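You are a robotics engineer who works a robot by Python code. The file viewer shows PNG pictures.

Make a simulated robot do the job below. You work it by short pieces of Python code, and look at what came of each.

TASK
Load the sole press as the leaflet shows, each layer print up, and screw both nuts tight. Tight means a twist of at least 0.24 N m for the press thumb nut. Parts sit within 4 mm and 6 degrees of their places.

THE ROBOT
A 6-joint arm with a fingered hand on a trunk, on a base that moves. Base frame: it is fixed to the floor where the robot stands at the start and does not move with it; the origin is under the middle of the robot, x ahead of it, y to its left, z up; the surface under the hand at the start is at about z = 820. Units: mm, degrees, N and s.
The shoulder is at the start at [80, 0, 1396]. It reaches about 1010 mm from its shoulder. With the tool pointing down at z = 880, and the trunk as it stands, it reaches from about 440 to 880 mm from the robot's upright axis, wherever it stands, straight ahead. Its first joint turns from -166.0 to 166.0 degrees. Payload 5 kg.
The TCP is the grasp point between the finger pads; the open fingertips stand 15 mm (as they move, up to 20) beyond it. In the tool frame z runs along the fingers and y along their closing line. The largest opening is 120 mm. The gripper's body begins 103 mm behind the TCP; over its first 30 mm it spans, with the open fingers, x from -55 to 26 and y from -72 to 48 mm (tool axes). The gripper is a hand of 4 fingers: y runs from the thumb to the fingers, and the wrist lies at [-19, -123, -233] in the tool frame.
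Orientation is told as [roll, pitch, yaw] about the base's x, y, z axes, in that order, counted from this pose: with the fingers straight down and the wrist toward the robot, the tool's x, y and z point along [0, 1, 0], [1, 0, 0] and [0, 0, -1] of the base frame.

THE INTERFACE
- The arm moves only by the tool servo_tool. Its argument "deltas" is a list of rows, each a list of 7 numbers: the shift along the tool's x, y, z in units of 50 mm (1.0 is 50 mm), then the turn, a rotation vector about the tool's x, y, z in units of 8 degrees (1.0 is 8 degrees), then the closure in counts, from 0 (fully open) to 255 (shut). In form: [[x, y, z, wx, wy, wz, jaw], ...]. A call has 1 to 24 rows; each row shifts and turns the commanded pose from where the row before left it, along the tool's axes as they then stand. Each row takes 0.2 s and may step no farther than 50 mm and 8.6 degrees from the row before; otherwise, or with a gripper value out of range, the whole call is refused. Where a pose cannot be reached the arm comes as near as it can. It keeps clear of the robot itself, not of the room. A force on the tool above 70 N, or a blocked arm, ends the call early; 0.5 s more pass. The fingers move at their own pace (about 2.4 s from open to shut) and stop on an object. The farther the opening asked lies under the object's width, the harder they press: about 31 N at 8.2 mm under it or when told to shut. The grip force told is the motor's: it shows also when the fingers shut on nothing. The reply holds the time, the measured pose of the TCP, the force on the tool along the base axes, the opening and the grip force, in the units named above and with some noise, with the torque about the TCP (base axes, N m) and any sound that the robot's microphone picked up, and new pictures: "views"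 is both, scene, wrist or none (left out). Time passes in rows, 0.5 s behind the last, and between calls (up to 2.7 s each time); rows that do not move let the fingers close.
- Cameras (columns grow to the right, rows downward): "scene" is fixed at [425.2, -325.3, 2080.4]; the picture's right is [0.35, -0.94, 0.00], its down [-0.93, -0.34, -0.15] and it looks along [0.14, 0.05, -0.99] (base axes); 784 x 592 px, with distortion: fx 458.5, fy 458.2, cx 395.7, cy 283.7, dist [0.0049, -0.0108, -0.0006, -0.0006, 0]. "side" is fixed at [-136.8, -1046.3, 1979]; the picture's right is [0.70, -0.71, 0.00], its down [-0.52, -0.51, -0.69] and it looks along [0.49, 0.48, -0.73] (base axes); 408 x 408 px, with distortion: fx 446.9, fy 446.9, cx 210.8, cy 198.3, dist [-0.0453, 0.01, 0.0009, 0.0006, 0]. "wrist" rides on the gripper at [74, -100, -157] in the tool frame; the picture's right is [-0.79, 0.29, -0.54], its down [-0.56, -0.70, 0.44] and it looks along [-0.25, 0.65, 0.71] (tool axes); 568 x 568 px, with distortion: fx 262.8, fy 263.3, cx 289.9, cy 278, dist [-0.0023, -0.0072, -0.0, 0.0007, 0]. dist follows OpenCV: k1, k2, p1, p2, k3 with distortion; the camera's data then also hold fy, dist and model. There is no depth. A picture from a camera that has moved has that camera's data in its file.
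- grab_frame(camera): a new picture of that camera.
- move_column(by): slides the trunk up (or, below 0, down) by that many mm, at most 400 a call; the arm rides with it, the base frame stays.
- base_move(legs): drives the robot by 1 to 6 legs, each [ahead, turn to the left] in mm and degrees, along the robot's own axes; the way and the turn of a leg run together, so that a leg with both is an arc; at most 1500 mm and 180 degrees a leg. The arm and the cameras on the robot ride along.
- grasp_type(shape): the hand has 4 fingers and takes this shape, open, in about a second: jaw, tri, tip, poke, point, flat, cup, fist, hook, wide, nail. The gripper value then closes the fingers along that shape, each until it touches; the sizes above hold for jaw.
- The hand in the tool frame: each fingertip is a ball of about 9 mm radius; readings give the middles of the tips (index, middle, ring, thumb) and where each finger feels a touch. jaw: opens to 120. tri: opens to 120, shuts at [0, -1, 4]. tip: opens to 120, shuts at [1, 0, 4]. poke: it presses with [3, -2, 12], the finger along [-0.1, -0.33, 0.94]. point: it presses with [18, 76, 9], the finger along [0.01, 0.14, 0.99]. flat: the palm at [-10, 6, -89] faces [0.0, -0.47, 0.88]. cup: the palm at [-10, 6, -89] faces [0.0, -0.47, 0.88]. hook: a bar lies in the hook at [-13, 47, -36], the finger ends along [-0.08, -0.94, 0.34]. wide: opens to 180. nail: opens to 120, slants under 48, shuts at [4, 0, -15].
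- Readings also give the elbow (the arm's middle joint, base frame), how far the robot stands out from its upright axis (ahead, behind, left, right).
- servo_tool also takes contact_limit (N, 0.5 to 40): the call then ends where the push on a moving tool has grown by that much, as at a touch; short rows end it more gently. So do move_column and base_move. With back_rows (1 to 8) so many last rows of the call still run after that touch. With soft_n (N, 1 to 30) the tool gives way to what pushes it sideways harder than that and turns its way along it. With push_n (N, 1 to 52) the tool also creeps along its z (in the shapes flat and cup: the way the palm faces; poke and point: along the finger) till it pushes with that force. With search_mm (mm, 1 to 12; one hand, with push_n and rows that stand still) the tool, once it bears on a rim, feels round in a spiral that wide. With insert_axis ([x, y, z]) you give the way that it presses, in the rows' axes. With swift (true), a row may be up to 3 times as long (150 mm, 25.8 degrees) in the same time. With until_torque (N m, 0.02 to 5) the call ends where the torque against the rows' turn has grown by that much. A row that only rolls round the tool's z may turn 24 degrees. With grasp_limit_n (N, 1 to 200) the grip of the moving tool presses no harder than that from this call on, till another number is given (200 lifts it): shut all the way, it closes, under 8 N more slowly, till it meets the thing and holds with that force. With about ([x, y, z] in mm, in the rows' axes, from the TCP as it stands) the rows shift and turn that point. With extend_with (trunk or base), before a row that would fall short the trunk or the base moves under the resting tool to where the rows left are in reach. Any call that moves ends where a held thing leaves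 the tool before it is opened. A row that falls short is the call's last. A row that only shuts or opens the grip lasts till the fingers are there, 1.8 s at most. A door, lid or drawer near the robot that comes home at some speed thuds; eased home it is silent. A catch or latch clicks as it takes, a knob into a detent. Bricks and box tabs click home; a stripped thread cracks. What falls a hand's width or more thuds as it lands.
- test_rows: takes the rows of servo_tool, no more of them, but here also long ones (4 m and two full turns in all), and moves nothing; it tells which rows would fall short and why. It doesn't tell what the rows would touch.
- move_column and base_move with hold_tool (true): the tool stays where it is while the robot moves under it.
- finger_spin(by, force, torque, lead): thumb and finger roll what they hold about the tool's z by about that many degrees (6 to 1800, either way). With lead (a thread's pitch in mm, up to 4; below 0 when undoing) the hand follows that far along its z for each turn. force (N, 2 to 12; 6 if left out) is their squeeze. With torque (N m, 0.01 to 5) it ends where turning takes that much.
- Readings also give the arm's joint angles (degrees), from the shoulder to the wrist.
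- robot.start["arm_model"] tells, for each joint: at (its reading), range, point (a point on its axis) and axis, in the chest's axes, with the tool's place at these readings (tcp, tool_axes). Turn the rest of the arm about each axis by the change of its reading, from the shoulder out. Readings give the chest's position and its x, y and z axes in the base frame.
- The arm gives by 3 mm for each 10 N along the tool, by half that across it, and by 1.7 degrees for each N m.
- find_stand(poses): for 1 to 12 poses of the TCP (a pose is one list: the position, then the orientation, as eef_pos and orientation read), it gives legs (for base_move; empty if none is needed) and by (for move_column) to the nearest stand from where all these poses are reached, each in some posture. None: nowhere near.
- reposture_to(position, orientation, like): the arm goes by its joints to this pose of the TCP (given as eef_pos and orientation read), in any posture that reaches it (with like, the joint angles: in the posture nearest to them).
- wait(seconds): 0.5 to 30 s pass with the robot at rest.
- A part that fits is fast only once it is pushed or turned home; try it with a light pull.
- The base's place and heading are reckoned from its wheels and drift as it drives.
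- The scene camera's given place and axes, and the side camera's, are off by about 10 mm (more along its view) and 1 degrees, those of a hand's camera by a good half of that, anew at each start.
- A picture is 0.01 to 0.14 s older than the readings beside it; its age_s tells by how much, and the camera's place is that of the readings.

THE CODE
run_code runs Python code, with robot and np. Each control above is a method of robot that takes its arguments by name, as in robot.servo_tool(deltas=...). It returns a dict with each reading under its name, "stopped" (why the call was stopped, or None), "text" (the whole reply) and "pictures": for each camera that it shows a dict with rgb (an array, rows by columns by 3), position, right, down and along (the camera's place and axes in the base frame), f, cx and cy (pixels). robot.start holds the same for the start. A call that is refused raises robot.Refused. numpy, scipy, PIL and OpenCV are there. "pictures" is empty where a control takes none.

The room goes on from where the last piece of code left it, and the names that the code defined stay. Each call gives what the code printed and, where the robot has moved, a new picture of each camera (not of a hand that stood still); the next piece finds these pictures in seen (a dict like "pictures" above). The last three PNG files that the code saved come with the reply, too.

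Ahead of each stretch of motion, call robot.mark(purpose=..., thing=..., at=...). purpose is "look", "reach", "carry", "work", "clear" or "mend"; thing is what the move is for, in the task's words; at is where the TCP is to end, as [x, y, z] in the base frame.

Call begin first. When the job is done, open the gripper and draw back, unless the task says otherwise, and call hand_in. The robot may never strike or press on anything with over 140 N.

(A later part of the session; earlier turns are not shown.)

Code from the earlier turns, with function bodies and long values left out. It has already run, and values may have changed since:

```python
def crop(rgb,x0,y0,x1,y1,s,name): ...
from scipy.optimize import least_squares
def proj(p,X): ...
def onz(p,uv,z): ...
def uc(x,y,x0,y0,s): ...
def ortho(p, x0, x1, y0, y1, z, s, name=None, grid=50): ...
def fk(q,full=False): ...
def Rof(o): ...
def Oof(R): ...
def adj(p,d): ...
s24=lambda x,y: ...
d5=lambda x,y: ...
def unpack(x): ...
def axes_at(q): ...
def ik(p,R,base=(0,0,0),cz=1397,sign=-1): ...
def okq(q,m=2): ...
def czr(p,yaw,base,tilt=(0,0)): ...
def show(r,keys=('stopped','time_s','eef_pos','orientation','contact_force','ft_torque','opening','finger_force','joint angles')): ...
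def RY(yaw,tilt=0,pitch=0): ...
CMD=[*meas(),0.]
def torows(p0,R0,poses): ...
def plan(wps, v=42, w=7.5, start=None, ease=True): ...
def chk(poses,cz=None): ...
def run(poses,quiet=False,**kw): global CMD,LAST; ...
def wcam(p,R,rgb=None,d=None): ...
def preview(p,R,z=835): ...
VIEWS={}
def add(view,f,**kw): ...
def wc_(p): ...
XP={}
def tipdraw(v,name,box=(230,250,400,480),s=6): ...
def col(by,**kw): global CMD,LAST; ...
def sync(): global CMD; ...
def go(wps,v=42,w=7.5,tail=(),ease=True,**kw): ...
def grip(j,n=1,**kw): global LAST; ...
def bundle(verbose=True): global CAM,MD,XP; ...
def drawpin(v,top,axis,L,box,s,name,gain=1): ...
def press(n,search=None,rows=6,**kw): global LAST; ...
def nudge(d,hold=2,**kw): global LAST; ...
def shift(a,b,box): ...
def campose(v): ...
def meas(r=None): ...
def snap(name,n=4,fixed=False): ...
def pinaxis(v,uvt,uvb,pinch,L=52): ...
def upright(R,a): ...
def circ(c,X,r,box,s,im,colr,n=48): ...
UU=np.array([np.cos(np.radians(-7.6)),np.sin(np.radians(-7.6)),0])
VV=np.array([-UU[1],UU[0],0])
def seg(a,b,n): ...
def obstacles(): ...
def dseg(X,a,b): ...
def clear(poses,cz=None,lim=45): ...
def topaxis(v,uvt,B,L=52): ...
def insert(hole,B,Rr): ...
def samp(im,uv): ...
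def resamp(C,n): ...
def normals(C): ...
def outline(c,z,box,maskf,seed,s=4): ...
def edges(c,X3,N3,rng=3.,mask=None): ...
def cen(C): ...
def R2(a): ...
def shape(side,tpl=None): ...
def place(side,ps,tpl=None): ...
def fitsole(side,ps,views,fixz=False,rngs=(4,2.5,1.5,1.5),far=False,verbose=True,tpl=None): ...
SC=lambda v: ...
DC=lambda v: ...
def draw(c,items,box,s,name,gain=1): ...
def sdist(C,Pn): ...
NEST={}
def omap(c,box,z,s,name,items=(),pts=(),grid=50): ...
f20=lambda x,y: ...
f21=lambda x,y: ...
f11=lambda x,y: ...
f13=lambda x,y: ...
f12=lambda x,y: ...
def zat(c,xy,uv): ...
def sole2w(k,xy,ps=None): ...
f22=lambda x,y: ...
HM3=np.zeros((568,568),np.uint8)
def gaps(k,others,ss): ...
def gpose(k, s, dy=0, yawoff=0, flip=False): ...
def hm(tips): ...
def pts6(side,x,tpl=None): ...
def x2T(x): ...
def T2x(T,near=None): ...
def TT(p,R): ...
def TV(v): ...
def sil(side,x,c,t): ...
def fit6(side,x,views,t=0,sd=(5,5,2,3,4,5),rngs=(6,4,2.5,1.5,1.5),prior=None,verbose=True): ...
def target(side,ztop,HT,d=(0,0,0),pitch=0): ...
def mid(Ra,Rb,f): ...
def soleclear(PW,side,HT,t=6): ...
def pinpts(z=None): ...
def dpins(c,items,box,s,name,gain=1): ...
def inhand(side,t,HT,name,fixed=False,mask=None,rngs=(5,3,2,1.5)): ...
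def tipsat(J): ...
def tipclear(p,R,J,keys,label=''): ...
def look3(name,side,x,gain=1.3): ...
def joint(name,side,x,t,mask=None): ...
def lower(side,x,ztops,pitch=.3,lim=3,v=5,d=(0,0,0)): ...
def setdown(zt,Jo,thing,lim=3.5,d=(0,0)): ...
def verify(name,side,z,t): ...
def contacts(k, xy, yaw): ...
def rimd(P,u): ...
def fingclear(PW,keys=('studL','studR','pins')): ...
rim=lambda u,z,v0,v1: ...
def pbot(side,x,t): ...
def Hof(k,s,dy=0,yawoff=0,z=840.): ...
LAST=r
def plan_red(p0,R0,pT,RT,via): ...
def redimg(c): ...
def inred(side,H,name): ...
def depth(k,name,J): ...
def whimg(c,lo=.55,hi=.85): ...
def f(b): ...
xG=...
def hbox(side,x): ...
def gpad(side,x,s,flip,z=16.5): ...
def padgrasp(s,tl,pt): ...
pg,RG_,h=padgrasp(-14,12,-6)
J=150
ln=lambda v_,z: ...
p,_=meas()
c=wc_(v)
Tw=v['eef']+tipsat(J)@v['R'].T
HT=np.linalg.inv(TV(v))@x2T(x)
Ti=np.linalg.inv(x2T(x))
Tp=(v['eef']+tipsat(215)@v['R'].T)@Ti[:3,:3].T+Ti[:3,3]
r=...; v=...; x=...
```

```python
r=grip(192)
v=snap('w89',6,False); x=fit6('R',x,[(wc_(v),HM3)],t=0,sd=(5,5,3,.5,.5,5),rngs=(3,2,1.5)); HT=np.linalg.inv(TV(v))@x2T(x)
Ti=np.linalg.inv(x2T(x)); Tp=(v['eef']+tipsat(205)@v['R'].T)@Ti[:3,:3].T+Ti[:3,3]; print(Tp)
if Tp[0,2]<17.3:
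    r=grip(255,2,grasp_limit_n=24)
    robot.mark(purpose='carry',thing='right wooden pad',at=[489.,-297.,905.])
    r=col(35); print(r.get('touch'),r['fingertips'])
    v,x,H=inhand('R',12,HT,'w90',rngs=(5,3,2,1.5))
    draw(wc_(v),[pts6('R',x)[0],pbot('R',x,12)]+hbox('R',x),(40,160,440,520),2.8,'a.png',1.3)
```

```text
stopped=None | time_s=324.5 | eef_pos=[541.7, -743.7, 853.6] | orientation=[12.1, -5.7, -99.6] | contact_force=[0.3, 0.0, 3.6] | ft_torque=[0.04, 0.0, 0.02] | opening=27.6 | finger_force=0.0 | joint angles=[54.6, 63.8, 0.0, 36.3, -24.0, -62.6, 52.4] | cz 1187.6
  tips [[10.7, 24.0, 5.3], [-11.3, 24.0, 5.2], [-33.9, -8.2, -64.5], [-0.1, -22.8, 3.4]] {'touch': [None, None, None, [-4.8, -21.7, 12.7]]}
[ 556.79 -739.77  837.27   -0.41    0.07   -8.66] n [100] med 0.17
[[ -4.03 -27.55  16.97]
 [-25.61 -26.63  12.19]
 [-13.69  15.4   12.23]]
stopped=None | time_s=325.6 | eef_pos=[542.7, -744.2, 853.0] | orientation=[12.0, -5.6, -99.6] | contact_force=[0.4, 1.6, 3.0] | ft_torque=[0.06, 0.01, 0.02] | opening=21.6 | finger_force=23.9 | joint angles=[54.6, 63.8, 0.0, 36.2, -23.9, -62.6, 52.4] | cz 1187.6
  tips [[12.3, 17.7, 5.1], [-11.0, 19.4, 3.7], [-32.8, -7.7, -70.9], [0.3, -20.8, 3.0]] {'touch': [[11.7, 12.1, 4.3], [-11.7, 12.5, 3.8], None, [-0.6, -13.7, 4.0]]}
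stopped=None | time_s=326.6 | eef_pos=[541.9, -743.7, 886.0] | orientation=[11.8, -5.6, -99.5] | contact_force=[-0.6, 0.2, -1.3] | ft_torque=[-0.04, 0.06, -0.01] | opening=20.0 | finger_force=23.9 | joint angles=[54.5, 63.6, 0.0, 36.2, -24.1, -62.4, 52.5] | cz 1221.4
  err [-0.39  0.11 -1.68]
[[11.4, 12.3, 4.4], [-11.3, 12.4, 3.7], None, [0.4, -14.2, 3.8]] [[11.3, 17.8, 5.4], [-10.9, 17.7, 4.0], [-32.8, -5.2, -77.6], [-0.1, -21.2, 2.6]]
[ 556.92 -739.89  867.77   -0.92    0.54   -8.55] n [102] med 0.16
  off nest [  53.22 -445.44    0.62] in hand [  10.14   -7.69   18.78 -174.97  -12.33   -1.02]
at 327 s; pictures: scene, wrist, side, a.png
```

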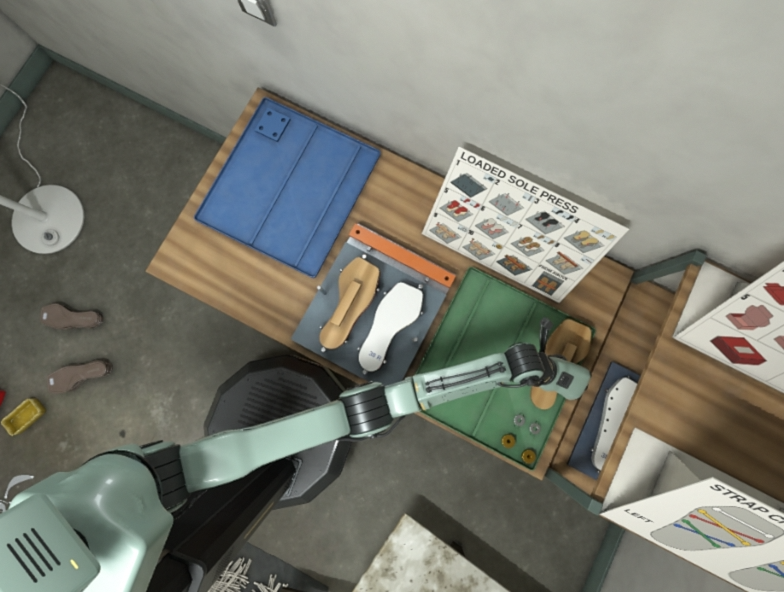

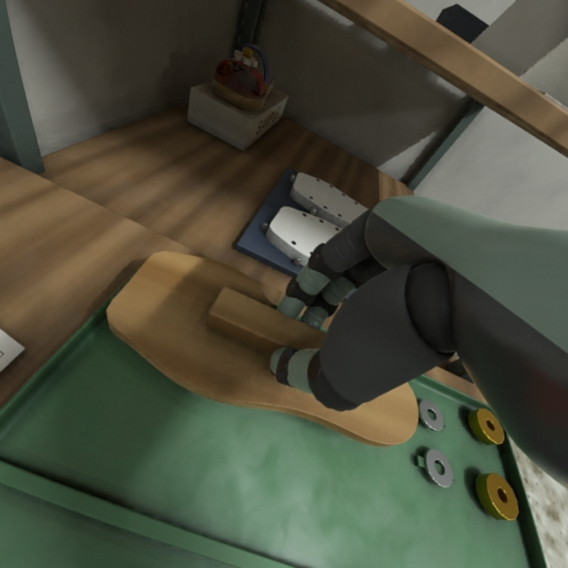

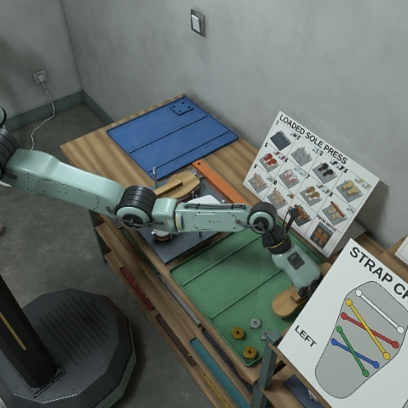

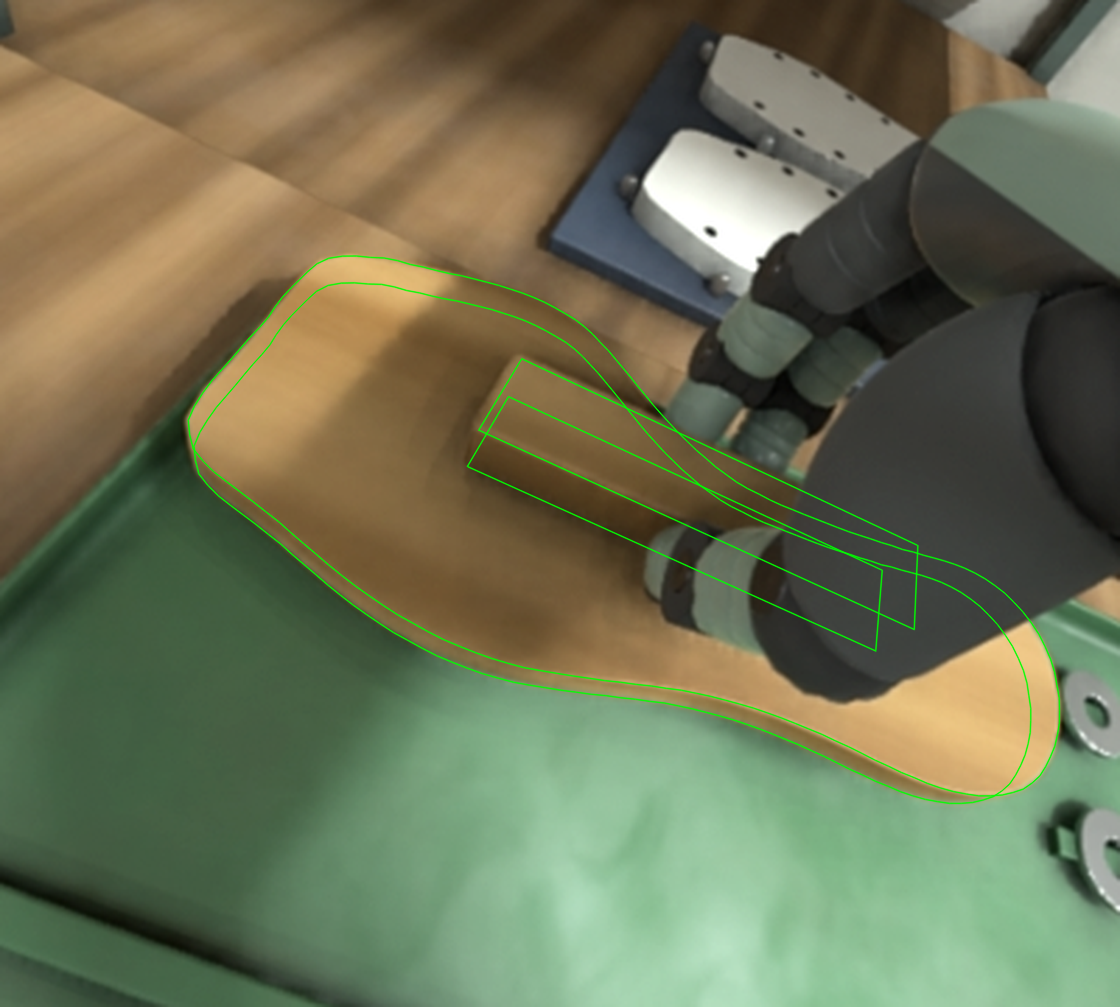

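```python
HT=H; up=1400-LAST['chest position'][2]; sync(); p0,R0=CMD[0]+[0,0,up],CMD[1]
pT,RT=target('R',917,HT,pitch=0); print(pT,Oof(RT),p0)
W=[([520,-540,1040],mid(R0,RT,.5),255),([496,-350,1004],RT,255),(np.r_[pT[:2]+[0,-4],980],RT,255),(np.r_[pT[:2],958],RT,255),(pT,RT,255)]
PW=plan(W,v=38,w=7,start=[p0,R0,255]); chk(PW,1400); clear(PW,1400); soleclear(PW,'R',HT,12)
r=col(up); sync(); PW=plan(W,v=38,w=7); r=run(PW); print(r.get('touch'))
v,x,H=inhand('R',12,HT,'w91',True,rngs=(4,3,2,1.5)); xj=joint('w91','R',x,12)
dpins(wc_(v),[pts6('R',x)[0],pbot('R',x,12)]+hbox('R',x),(40,160,440,520),2.8,'a.png',1.1)
```

```text
[ 488.87 -298.2   933.75] [  12.42   -4.81 -100.18] [ 542.33 -743.56 1063.35]
15 rows; q min [  22.    7.    0.   46.  -39. -103.   49.] max [ 54.  59.   0. 120. -24. -67.  68.]
clearance {}
sole clearance {'studR': (29, 11), 'pins': (21, 14)}
stopped=None | time_s=329.6 | eef_pos=[543.1, -743.9, 1064.3] | orientation=[11.9, -5.6, -99.5] | contact_force=[-0.1, 0.0, -1.7] | ft_torque=[-0.03, 0.05, 0.03] | opening=20.0 | finger_force=23.6 | joint angles=[54.5, 63.6, 0.0, 36.2, -24.1, -62.3, 52.5] | cz 1401.7
  err [ 0.22 -0.65  1.36]
stopped=None | time_s=333.1 | eef_pos=[489.8, -297.1, 930.4] | orientation=[12.6, -5.0, -100.2] | contact_force=[0.2, -0.1, -2.4] | ft_torque=[0.0, 0.02, -0.02] | opening=19.9 | finger_force=24.1 | joint angles=[21.7, 6.3, 0.0, 114.9, -38.6, -96.7, 69.0] | cz 1399.6
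  err [ 0.35  0.21 -2.18] [-0.24 -0.02  0.08]
[[11.3, 12.3, 5.0], [-11.0, 12.1, 4.0], None, [0.1, -13.8, 3.0]]
[ 504.34 -294.58  914.3    -0.77    0.65   -9.49] n [107] med 0.18
  off nest [ 0.64 -0.13 -0.31] in hand [  10.35   -7.51   19.37 -175.57  -13.07   -0.69]
off nest: joint [ 1.08 -0.18 -0.44] scene [ 1.9  -0.48 -0.41] z,roll,pitch [914.35  -0.99   0.99]
at 333 s; pictures: scene, wrist, side, a.png
```

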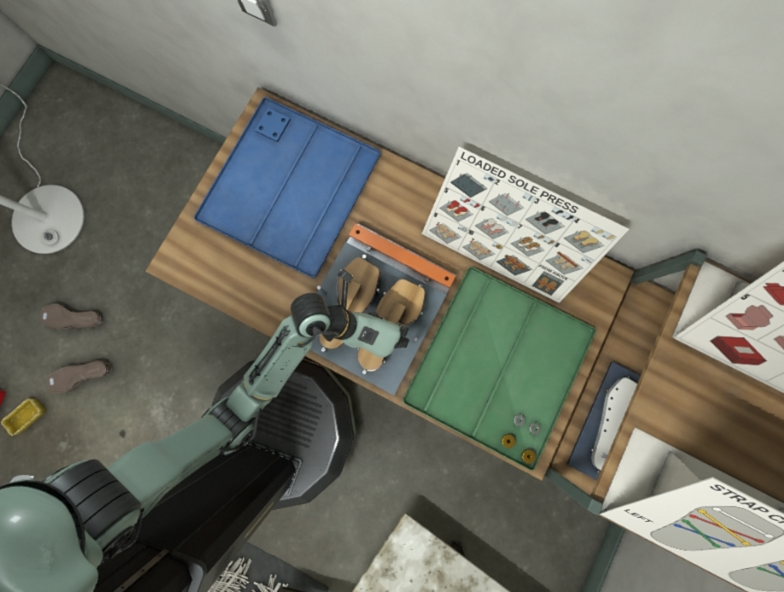

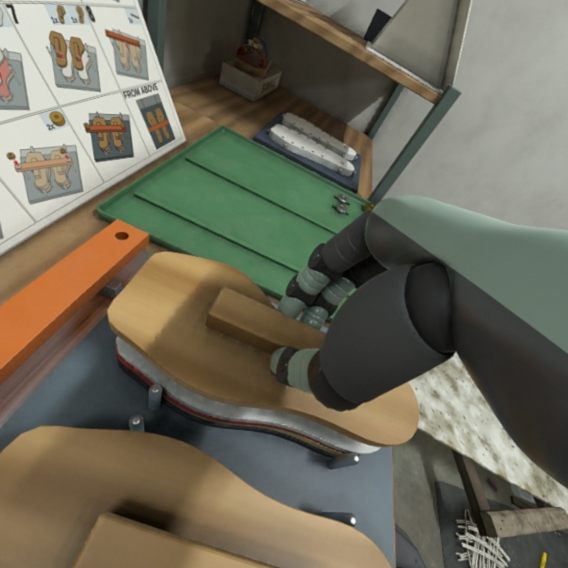

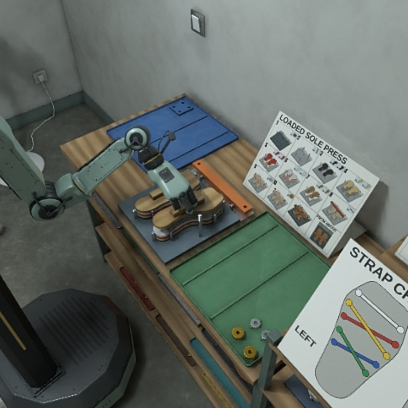

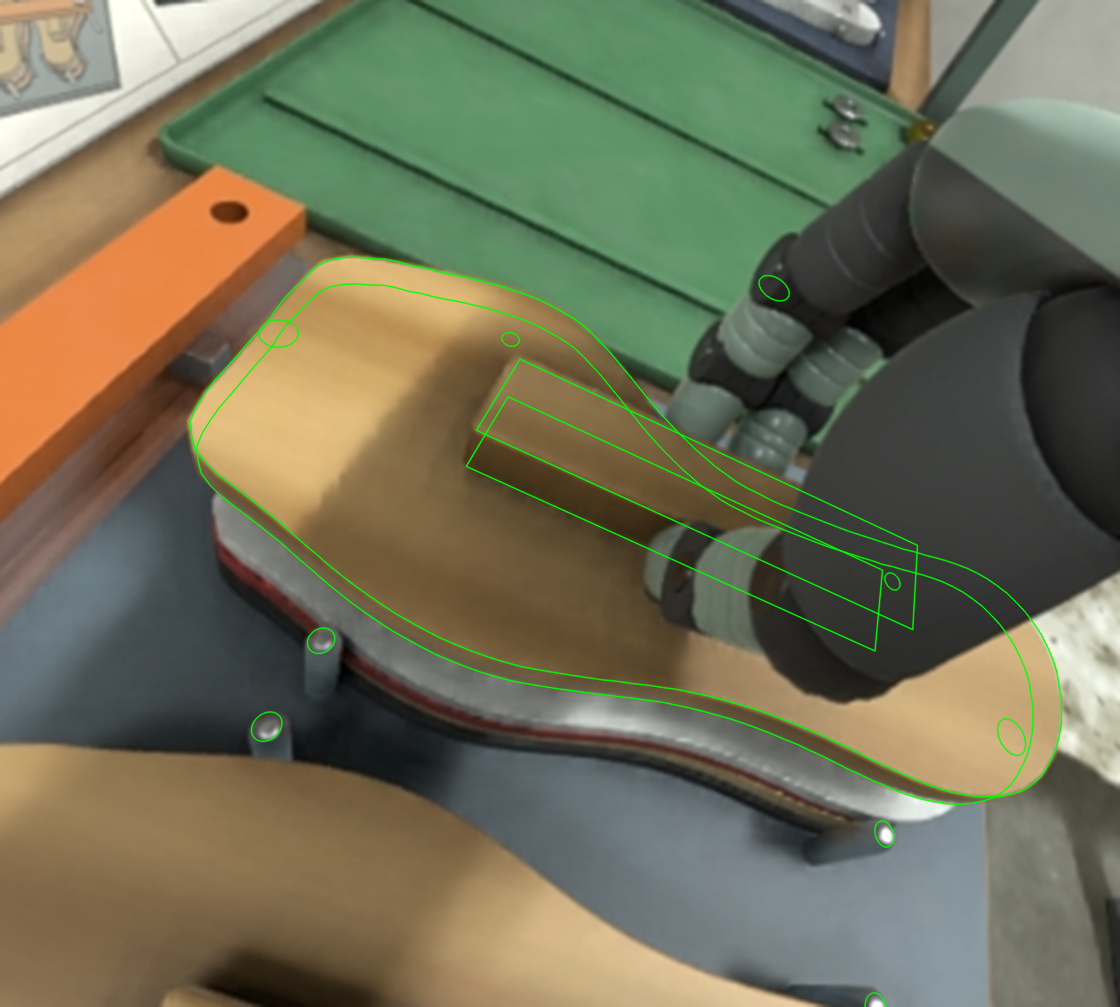

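```python
r=lower('R',xj,[905,897,888.0],pitch=0,lim=3.5,v=4.5); print(r.get('touch'))
v,x,H=inhand('R',12,H,'w92',True,rngs=(2,1.5,1.5)); xj=joint('w92','R',x,12)
if abs(xj[2]-889)<2 and np.abs(xj[[0,1,5]]-NEST['R']).max()<2.5 and np.abs(xj[3:5]).max()<1.6:
    p,R=meas(); robot.mark(purpose='clear',thing='right wooden pad',at=[float(p[0]),float(p[1]),960.]); r=grip(178)
v=snap('w93',6,True)
dpins(wc_(v),[pts6('R',x)[0],pbot('R',x,12)]+hbox('R',x),(40,160,440,520),2.8,'a.png',1.1)
omap(SC(VIEWS['w93S']),(600,780,-440,-80),863,3.4,'b.png',pts=[(XP['barL'],6),(XP['barR'],6)])
```

```text
stopped=None | time_s=334.6 | eef_pos=[489.6, -297.1, 906.5] | orientation=[13.4, -3.9, -99.8] | contact_force=[-0.6, -0.2, -1.7] | ft_torque=[0.01, 0.0, 0.0] | opening=19.9 | finger_force=24.4 | joint angles=[22.6, 4.5, 0.0, 112.9, -36.5, -92.8, 71.2] | cz 1399.6
  err [ 0.54 -0.6   0.14] [0.2  0.1  0.02]
[[11.5, 12.0, 4.4], [-10.3, 12.2, 4.6], None, [0.1, -13.7, 2.8]]
[ 503.32 -294.86  888.1     0.85   -0.19   -9.02] n [104] med 0.22
  off nest [-0.38 -0.41  0.15] in hand [  10.33   -7.44   19.32 -175.12  -13.09   -0.72]
off nest: joint [-0.91 -0.13  0.38] scene [ 0.76 -0.13  0.03] z,roll,pitch [888.78   1.85  -0.72]
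at 335 s; pictures: scene, wrist, side, a.png, b.png
```

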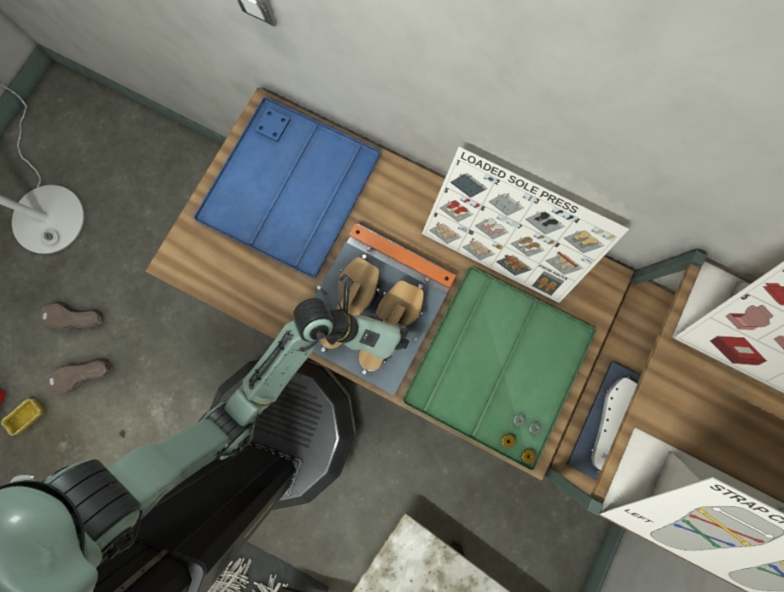

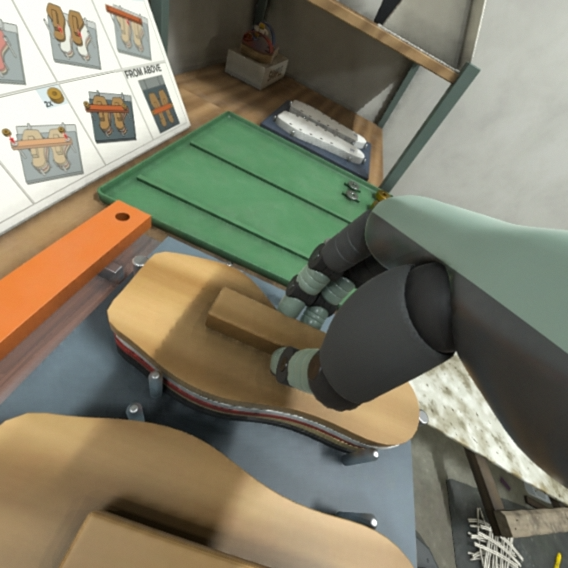

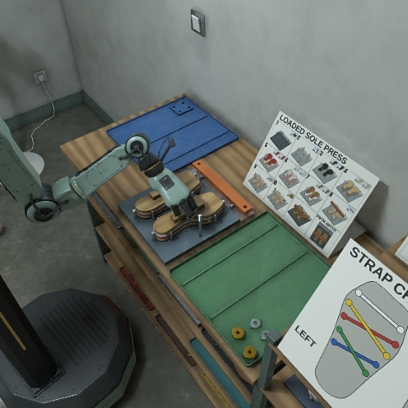

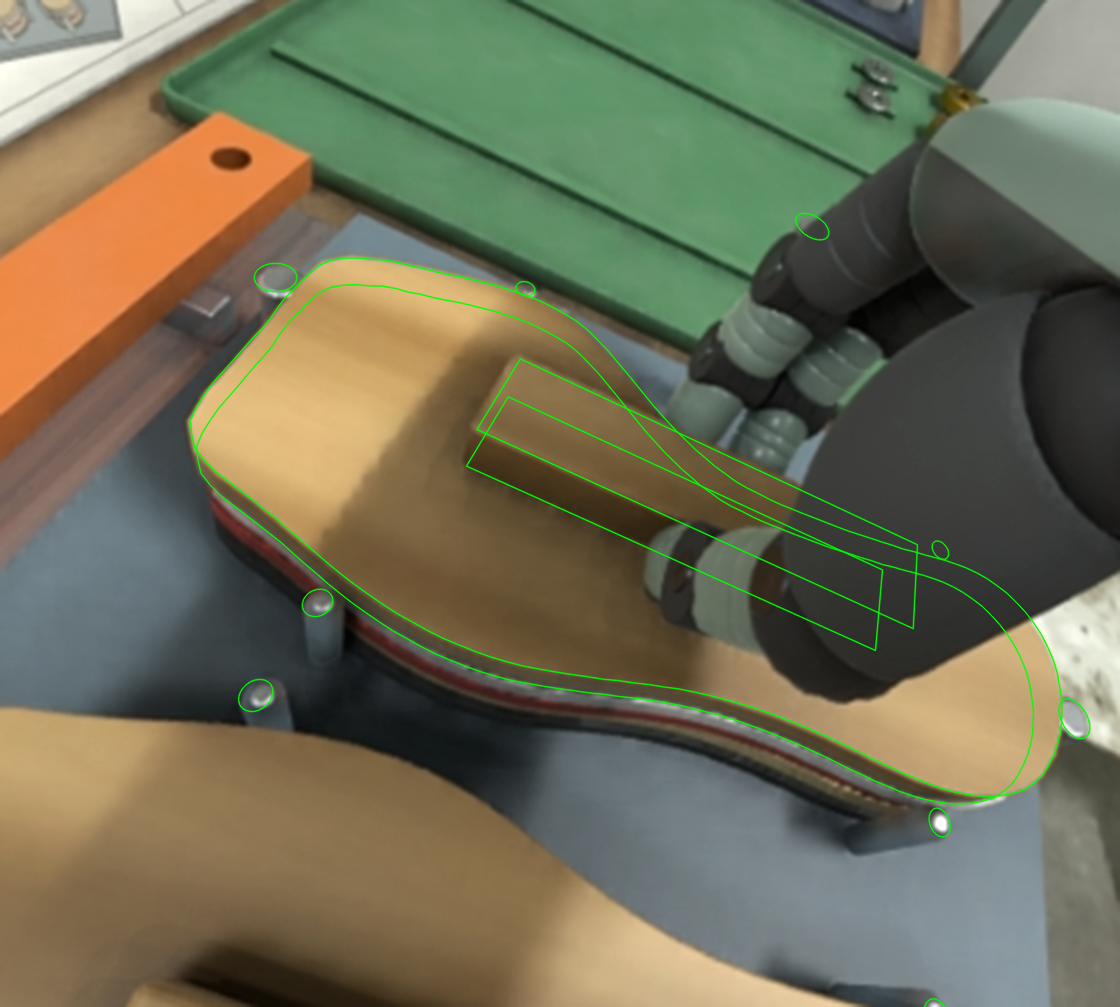

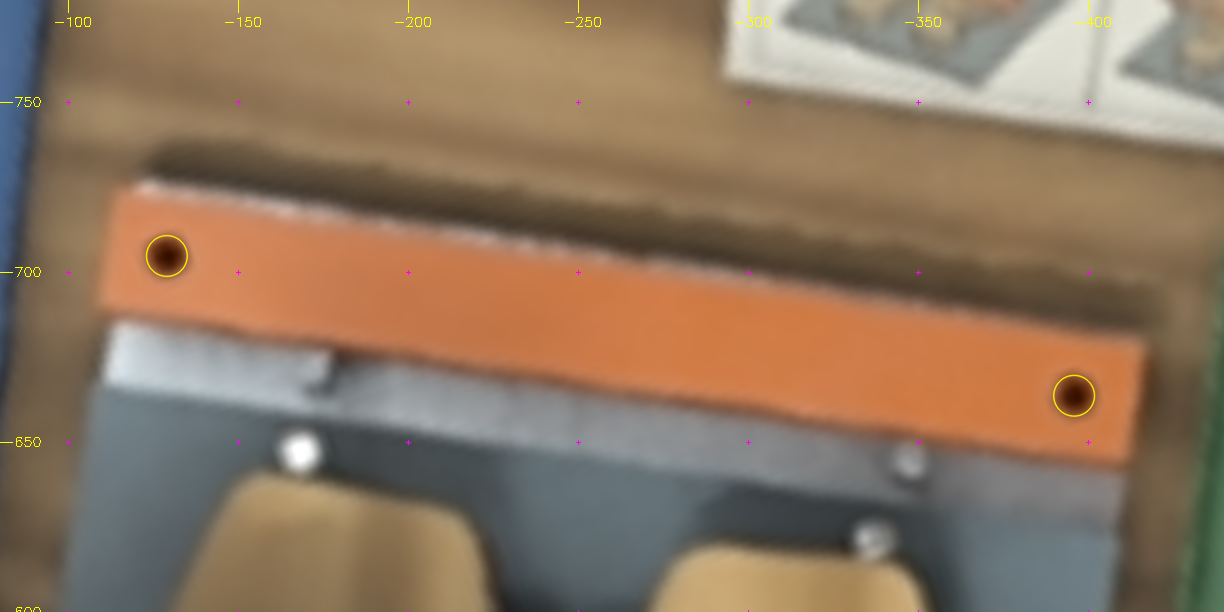

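```python
p,R=meas(); robot.mark(purpose='clear',thing='right wooden pad',at=[float(p[0]),float(p[1]),960.]); r=grip(178)
v=snap('w93',6,True); x=fit6('R',x,[(wc_(v),HM3)],t=12,sd=(5,5,2,1,1,3),rngs=(2,1.5)); print('lies off',x[[0,1,5]]-NEST['R'],x[2:5])
print(XP['barL'],XP['barR'],XP['barTL'],XP['barFL'],XP['studL'],XP['studR'],np.linalg.norm(XP['barL']-XP['barR']),np.linalg.norm(XP['studL']-XP['studR']))
crop(VIEWS['w56']['rgb'],0,100,170,290,7,'a.png'); crop(VIEWS['w86']['rgb'],0,100,240,320,5,'b.png')
```

```text
stopped=None | time_s=336.2 | eef_pos=[487.1, -297.9, 905.9] | orientation=[13.5, -3.9, -99.8] | contact_force=[0.1, 0.5, 0.5] | ft_torque=[-0.01, 0.02, 0.01] | opening=35.8 | finger_force=0.1 | joint angles=[22.7, 4.4, 0.0, 113.0, -36.5, -92.7, 71.2] | cz 1399.6
  tips [[10.9, 26.6, 5.5], [-11.4, 27.9, 4.9], [-33.2, -7.7, -65.9], [0.3, -28.9, 3.8]] {}
[ 503.95 -294.14  889.11    0.9    -0.32   -8.9 ] n [99] med 0.21
lies off [0.24 0.31 0.28] [889.11   0.9   -0.32]
[ 704.86 -128.92  863.  ] [ 663.75 -395.76  863.02] [ 724.85 -114.53  863.02] [ 690.07 -108.36  863.04] [ 521.2  -100.97  943.58] [ 480.15 -367.78  943.63] 269.9921726378561 269.9486746660327
at 336 s; pictures: scene, wrist, side, a.png, b.png
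```

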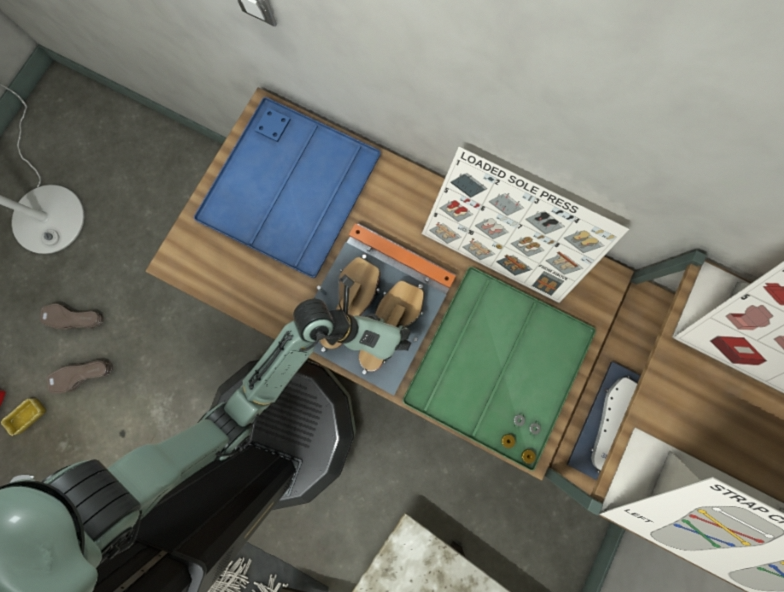

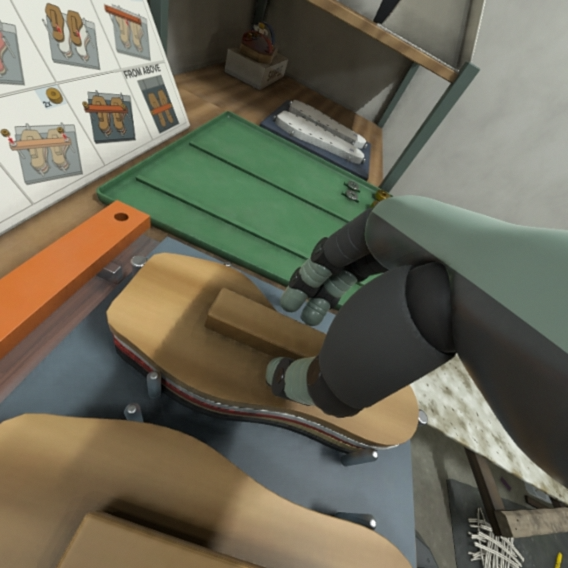

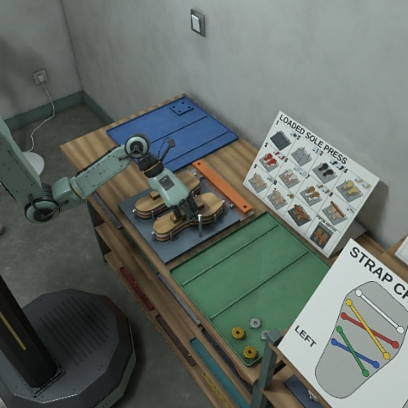

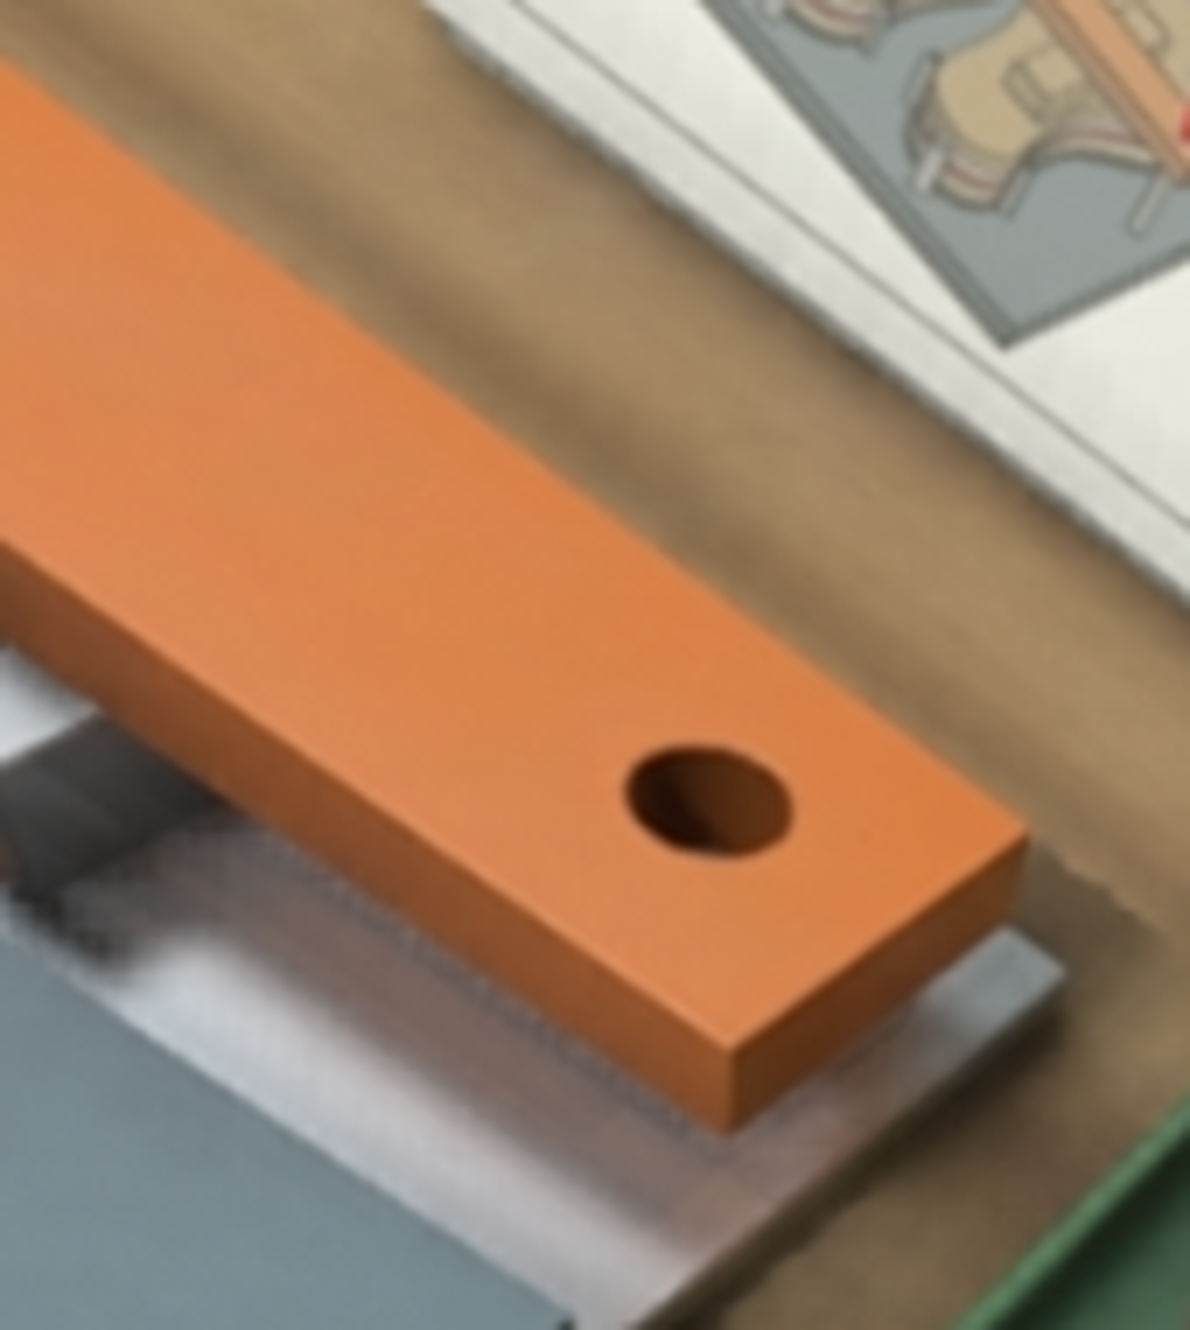

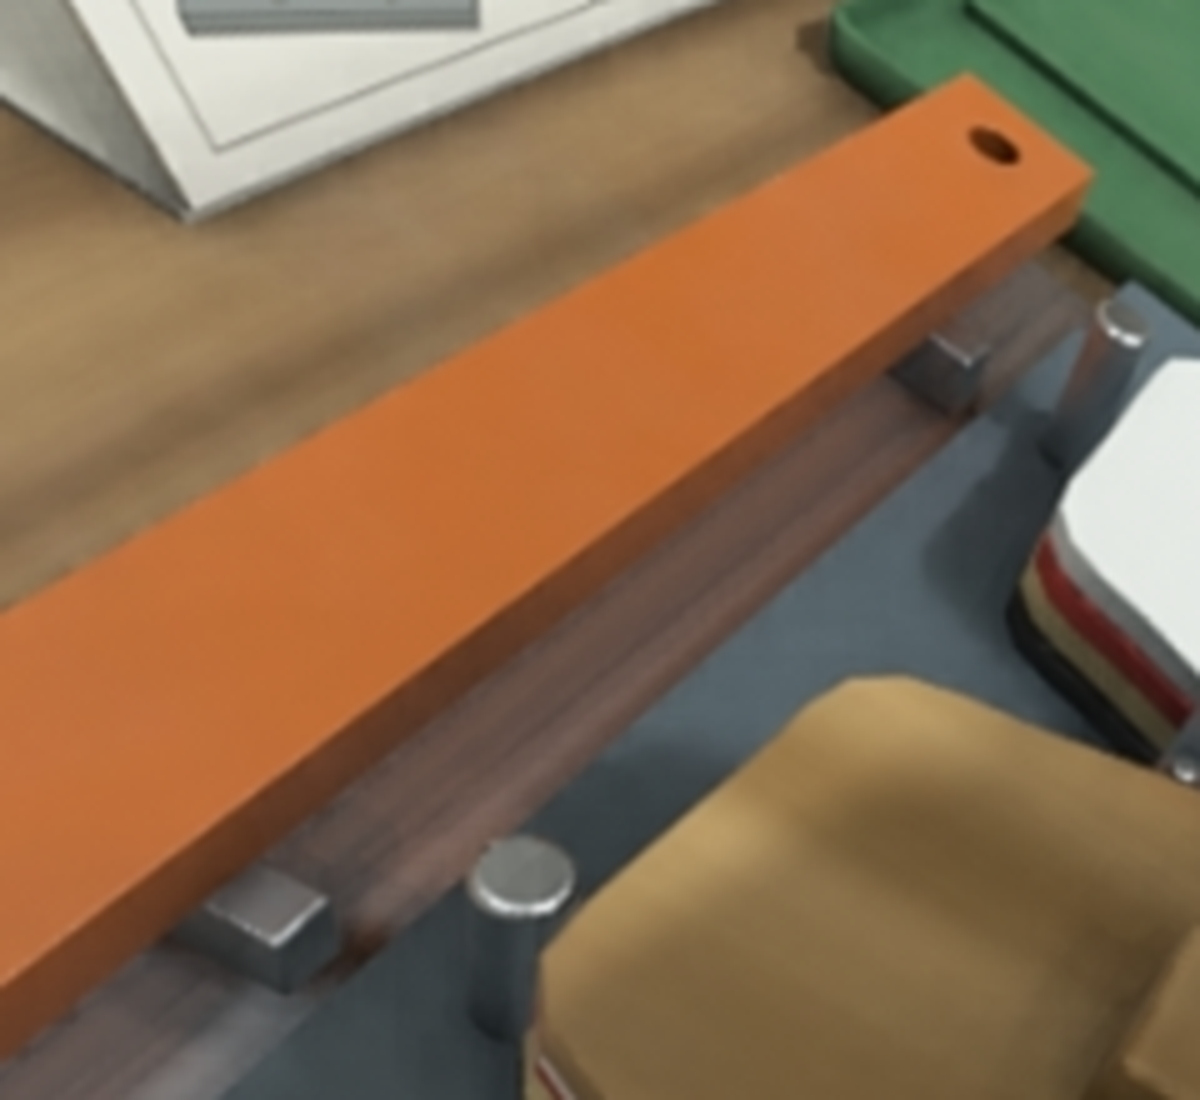

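```python
c=wc_(VIEWS['w56'])
A=onz(c,uc(732,1047,0,100,7),863); B=onz(c,uc(1028,832,0,100,7),863); print('corners',A,B,'width',np.linalg.norm(A-B))
zs=np.arange(840,863,.1); d=[np.linalg.norm(proj(c,np.r_[A[:2],z])-uc(728,1135,0,100,7)) for z in zs]; print('thick',863-zs[np.argmin(d)])
def fitcirc(c,X,r,rngs=(3,2,1.5,1),free_z=False,mask=None,sel=None,n=60):
    X=np.array(X,float); a=np.linspace(0,6.283,n,endpoint=False); N=np.c_[np.cos(a),np.sin(a),0*a]
    for rng in rngs:
        e,nn,ok=edges(c,X+r*N,N,rng,mask)
        if sel is not None: ok&=sel(N,X)
        s=least_squares(lambda y:np.sum((proj(c,np.r_[y[:2],X[2]]+y[2]*N)-e)*nn,1)[ok],np.r_[X[:2],r],loss='cauchy',f_scale=.3); X[:2]=s.x[:2]; r=s.x[2]
    return X,round(r,2),int(ok.sum()),np.median(abs(s.fun)).round(2)
for n in ('w56','w57','w58'): print('hole',fitcirc(wc_(VIEWS[n]),XP['barR'],5.8))
for n,k in (('w44','studL'),('w45','studL'),('w86','studL'),('w61','studR'),('w73','studR'),('w43','studL')):
    print(n,fitcirc(wc_(VIEWS[n]),XP[k],5.))
crop(VIEWS['w44']['rgb'],190,430,340,530,8,'a.png'); crop(VIEWS['w77']['rgb'],80,0,180,210,6,'b.png')
```

```text
corners [ 644.24 -412.5   863.  ] [ 678.7  -417.91  863.  ] width 34.88139789667299
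thick 14.999999999998181
hole (array([ 664.35, -397.58,  863.02]), np.float64(5.97), 60, np.float64(0.09))
hole (array([ 663.46, -396.7 ,  863.02]), np.float64(6.0), 60, np.float64(0.07))
hole (array([ 664.56, -396.41,  863.02]), np.float64(6.05), 60, np.float64(0.08))
w44 (array([ 521.14, -100.72,  943.58]), np.float64(5.08), 46, np.float64(0.33))
w45 (array([ 521.21, -100.7 ,  943.58]), np.float64(5.09), 46, np.float64(0.36))
w86 (array([ 519.89, -100.85,  943.58]), np.float64(5.06), 43, np.float64(0.25))
w61 (array([ 480.61, -367.69,  943.63]), np.float64(5.01), 40, np.float64(0.21))
w73 (array([ 480.69, -367.41,  943.63]), np.float64(5.04), 45, np.float64(0.22))
w43 (array([ 519.91, -101.26,  943.58]), np.float64(5.04), 59, np.float64(0.34))
at 336 s; pictures: a.png, b.png
```

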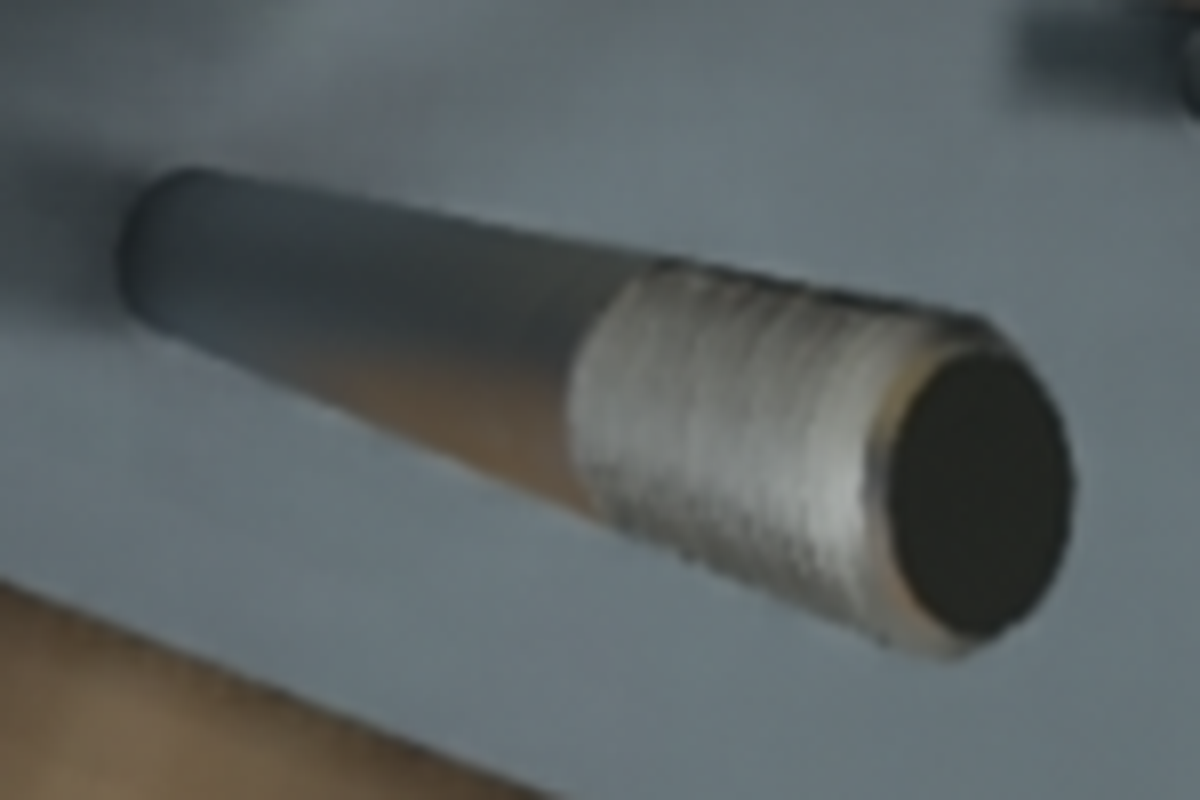

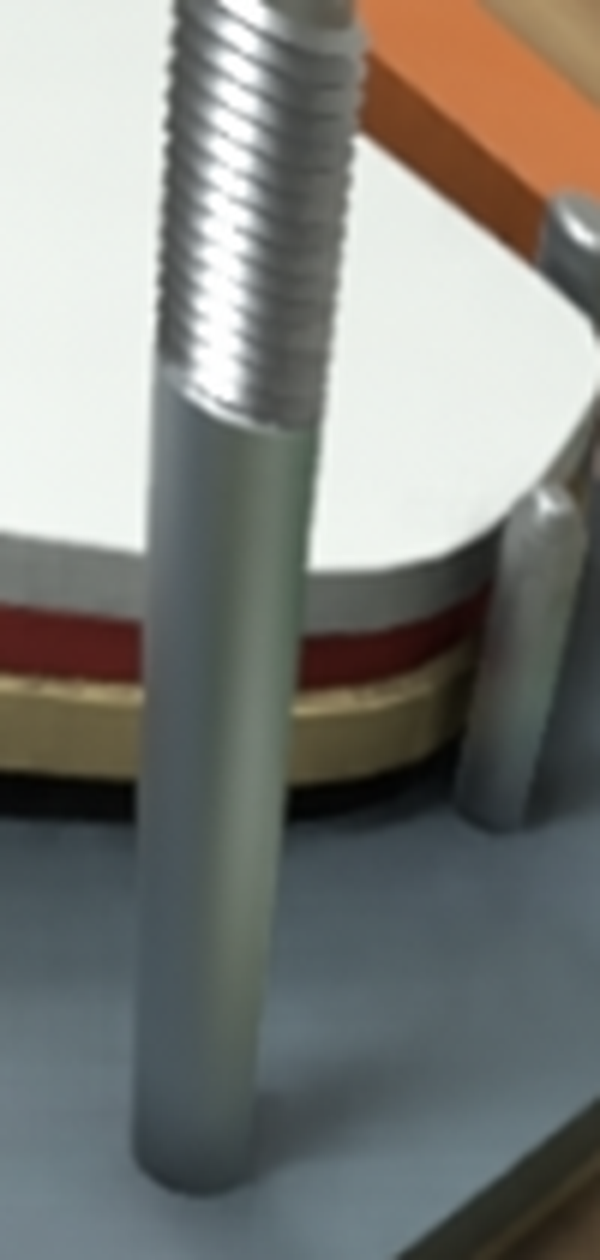

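```python
c=wc_(VIEWS['w77']); X=np.r_[XP['studR'][:2],850]; uv=proj(c,X); print('stud dia',120/6*np.linalg.norm(X-c['position'])/c['f']*np.cos(np.arctan(np.linalg.norm(uv-[c['cx'],c['cy']])/c['f']))**1.5)
# bar model: frame at the middle of its top face, x along the bar toward the left hole
BL,BW,BT=305.,35.,15.
def barpts(x):
    T=x2T(x); f=lambda P:np.atleast_2d(P)@T[:3,:3].T+T[:3,3]
    a=np.linspace(0,6.283,40,endpoint=False); C=np.c_[np.cos(a),np.sin(a),0*a]
    top=np.array([[BL/2,BW/2,0],[-BL/2,BW/2,0],[-BL/2,-BW/2,0],[BL/2,-BW/2,0]])
    return [f(top),f(top-[0,0,BT]),f(6*C+[135,0,0]),f(6*C-[135,0,0])]
mB=(XP['barL']+XP['barR'])/2; dB=XP['barL']-XP['barR']; xbar=np.r_[mB,0,0,np.degrees(np.arctan2(dB[1],dB[0]))]; print(xbar)
sync(); p0,R0=CMD[0].copy(),CMD[1]; yaw=xbar[5]-90; Rg=RY(yaw); pg=mB+[0,0,-3]+Rg@[0.3,1.5,0]; J=135
W=[(p0+[0,0,48],R0,178),([530,-285,975],mid(R0,Rg,.3),J),([640,-266,955],mid(R0,Rg,.78),J),(pg+[-2,0,50],Rg,J),(pg+[0,0,32],Rg,J)]
PW=plan(W); chk(PW); clear(PW); fingclear(PW); clear([(pg,Rg,J)])
```

```text
stud dia 10.603523708093874
[ 684.3  -262.34  863.01    0.      0.     81.24]
15 rows; q min [ 23.   6.   0.  83. -37. -99. -20.] max [ 29.  26.   0. 121.  12. -74.  69.]
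clearance {}
finger clearance {(0, 'studR'): (21, 1), (1, 'studR'): (20, 1)}
clearance {}
at 336 s; pictures: none, as the robot has not moved
```

```python
r=go(W[:1],v=40,ease=False,quiet=True)
robot.mark(purpose='reach',thing='orange bar',at=[float(a) for a in pg])
r=go(W[1:])
def baredges(x):
    # outline samples (point, outward normal) in groups: four top edges, two holes
    T=x2T(x); G=[]; s=np.linspace(-147,147,60); t=np.linspace(-14,14,8); a=np.linspace(0,6.283,36,endpoint=False); C=np.c_[np.cos(a),np.sin(a),0*a]
    for sg in (1,-1):
        G.append((np.c_[s,0*s+sg*BW/2,0*s],np.tile([0,sg,0],(60,1)),1)); G.append((np.c_[0*t+sg*BL/2,t,0*t],np.tile([sg,0,0],(8,1)),1)); G.append((6*C+[sg*135,0,0],C,2))
    return [(P@T[:3,:3].T+T[:3,3],N@T[:3,:3].T,w) for P,N,w in G]
def fitbar(x,views,sd=(5,5,3,2,2,3),rngs=(4,2.5,1.5,1.2),holes=True):
    x=np.array(x,float); x0=x.copy()
    for rng in rngs:
        E=[]
        for c,mask in views:
            for gi,(P,N,w) in enumerate(baredges(x)):
                if w==2 and (c['f']>300 or not holes): continue
                e,n,ok=edges(c,P,N,rng*(1 if c['f']<300 else .5)+.3,mask)
                if w==1: ok[[0,-1]]=False
                if w==1 and c['f']>300: ok&=np.sum((c['position']-P)*N,1)<.1*np.linalg.norm(c['position']-P,axis=1)
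                E.append((c,gi,e,n,ok))
        def f(y):
            G=baredges(y); return np.concatenate([np.sum((proj(c,G[gi][0])-e)*n,1)[ok] for c,gi,e,n,ok in E]+[(y-x0)/sd*.7])
        s=least_squares(f,x,loss='cauchy',f_scale=.4); x=s.x
    print(x,'n',[int(e[4].sum()) for e in E],'med',np.median(abs(s.fun)).round(2)); return x
v=snap('w94',8,True); x=fitbar(xbar,[(wc_(v),HM3)],sd=(5,5,3,.5,.5,3)); print('in hand',T2x(np.linalg.inv(TV(v))@x2T(x)))
draw(wc_(v),barpts(x),(20,160,480,540),2.6,'a.png',1.)
xp=fit6('R',[*NEST['R'][:2],888.6,0,0,NEST['R'][2]],[(SC(VIEWS['w94S']),None)],t=0,sd=(5,5,.1,.01,.01,5),rngs=(2,1.5)); print('padR off',xp[[0,1,5]]-NEST['R'])
```

```text
stopped=None | time_s=340.3 | eef_pos=[687.6, -261.6, 890.2] | orientation=[-0.2, 0.1, -9.0] | contact_force=[-0.6, -0.1, 0.4] | ft_torque=[-0.04, 0.0, 0.02] | opening=53.5 | finger_force=0.0 | joint angles=[28.5, 26.4, 0.0, 82.1, 12.0, -73.6, -19.3] | cz 1399.6
  err [ 1.65 -0.42 -1.99] [-0.04  0.19 -0.19]
[ 684.42 -263.29  862.23   -2.47   -0.26   81.31] n [38, 6, 36, 35, 6, 28] med 0.14
in hand [ -1.04  -2.84  27.8  177.35   0.33  -0.26]
[ 503.83 -294.65  888.61    0.     -0.     -9.  ] n [146] med 0.3
padR off [ 0.12 -0.19  0.17]
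at 340 s; pictures: scene, wrist, side, a.png
```

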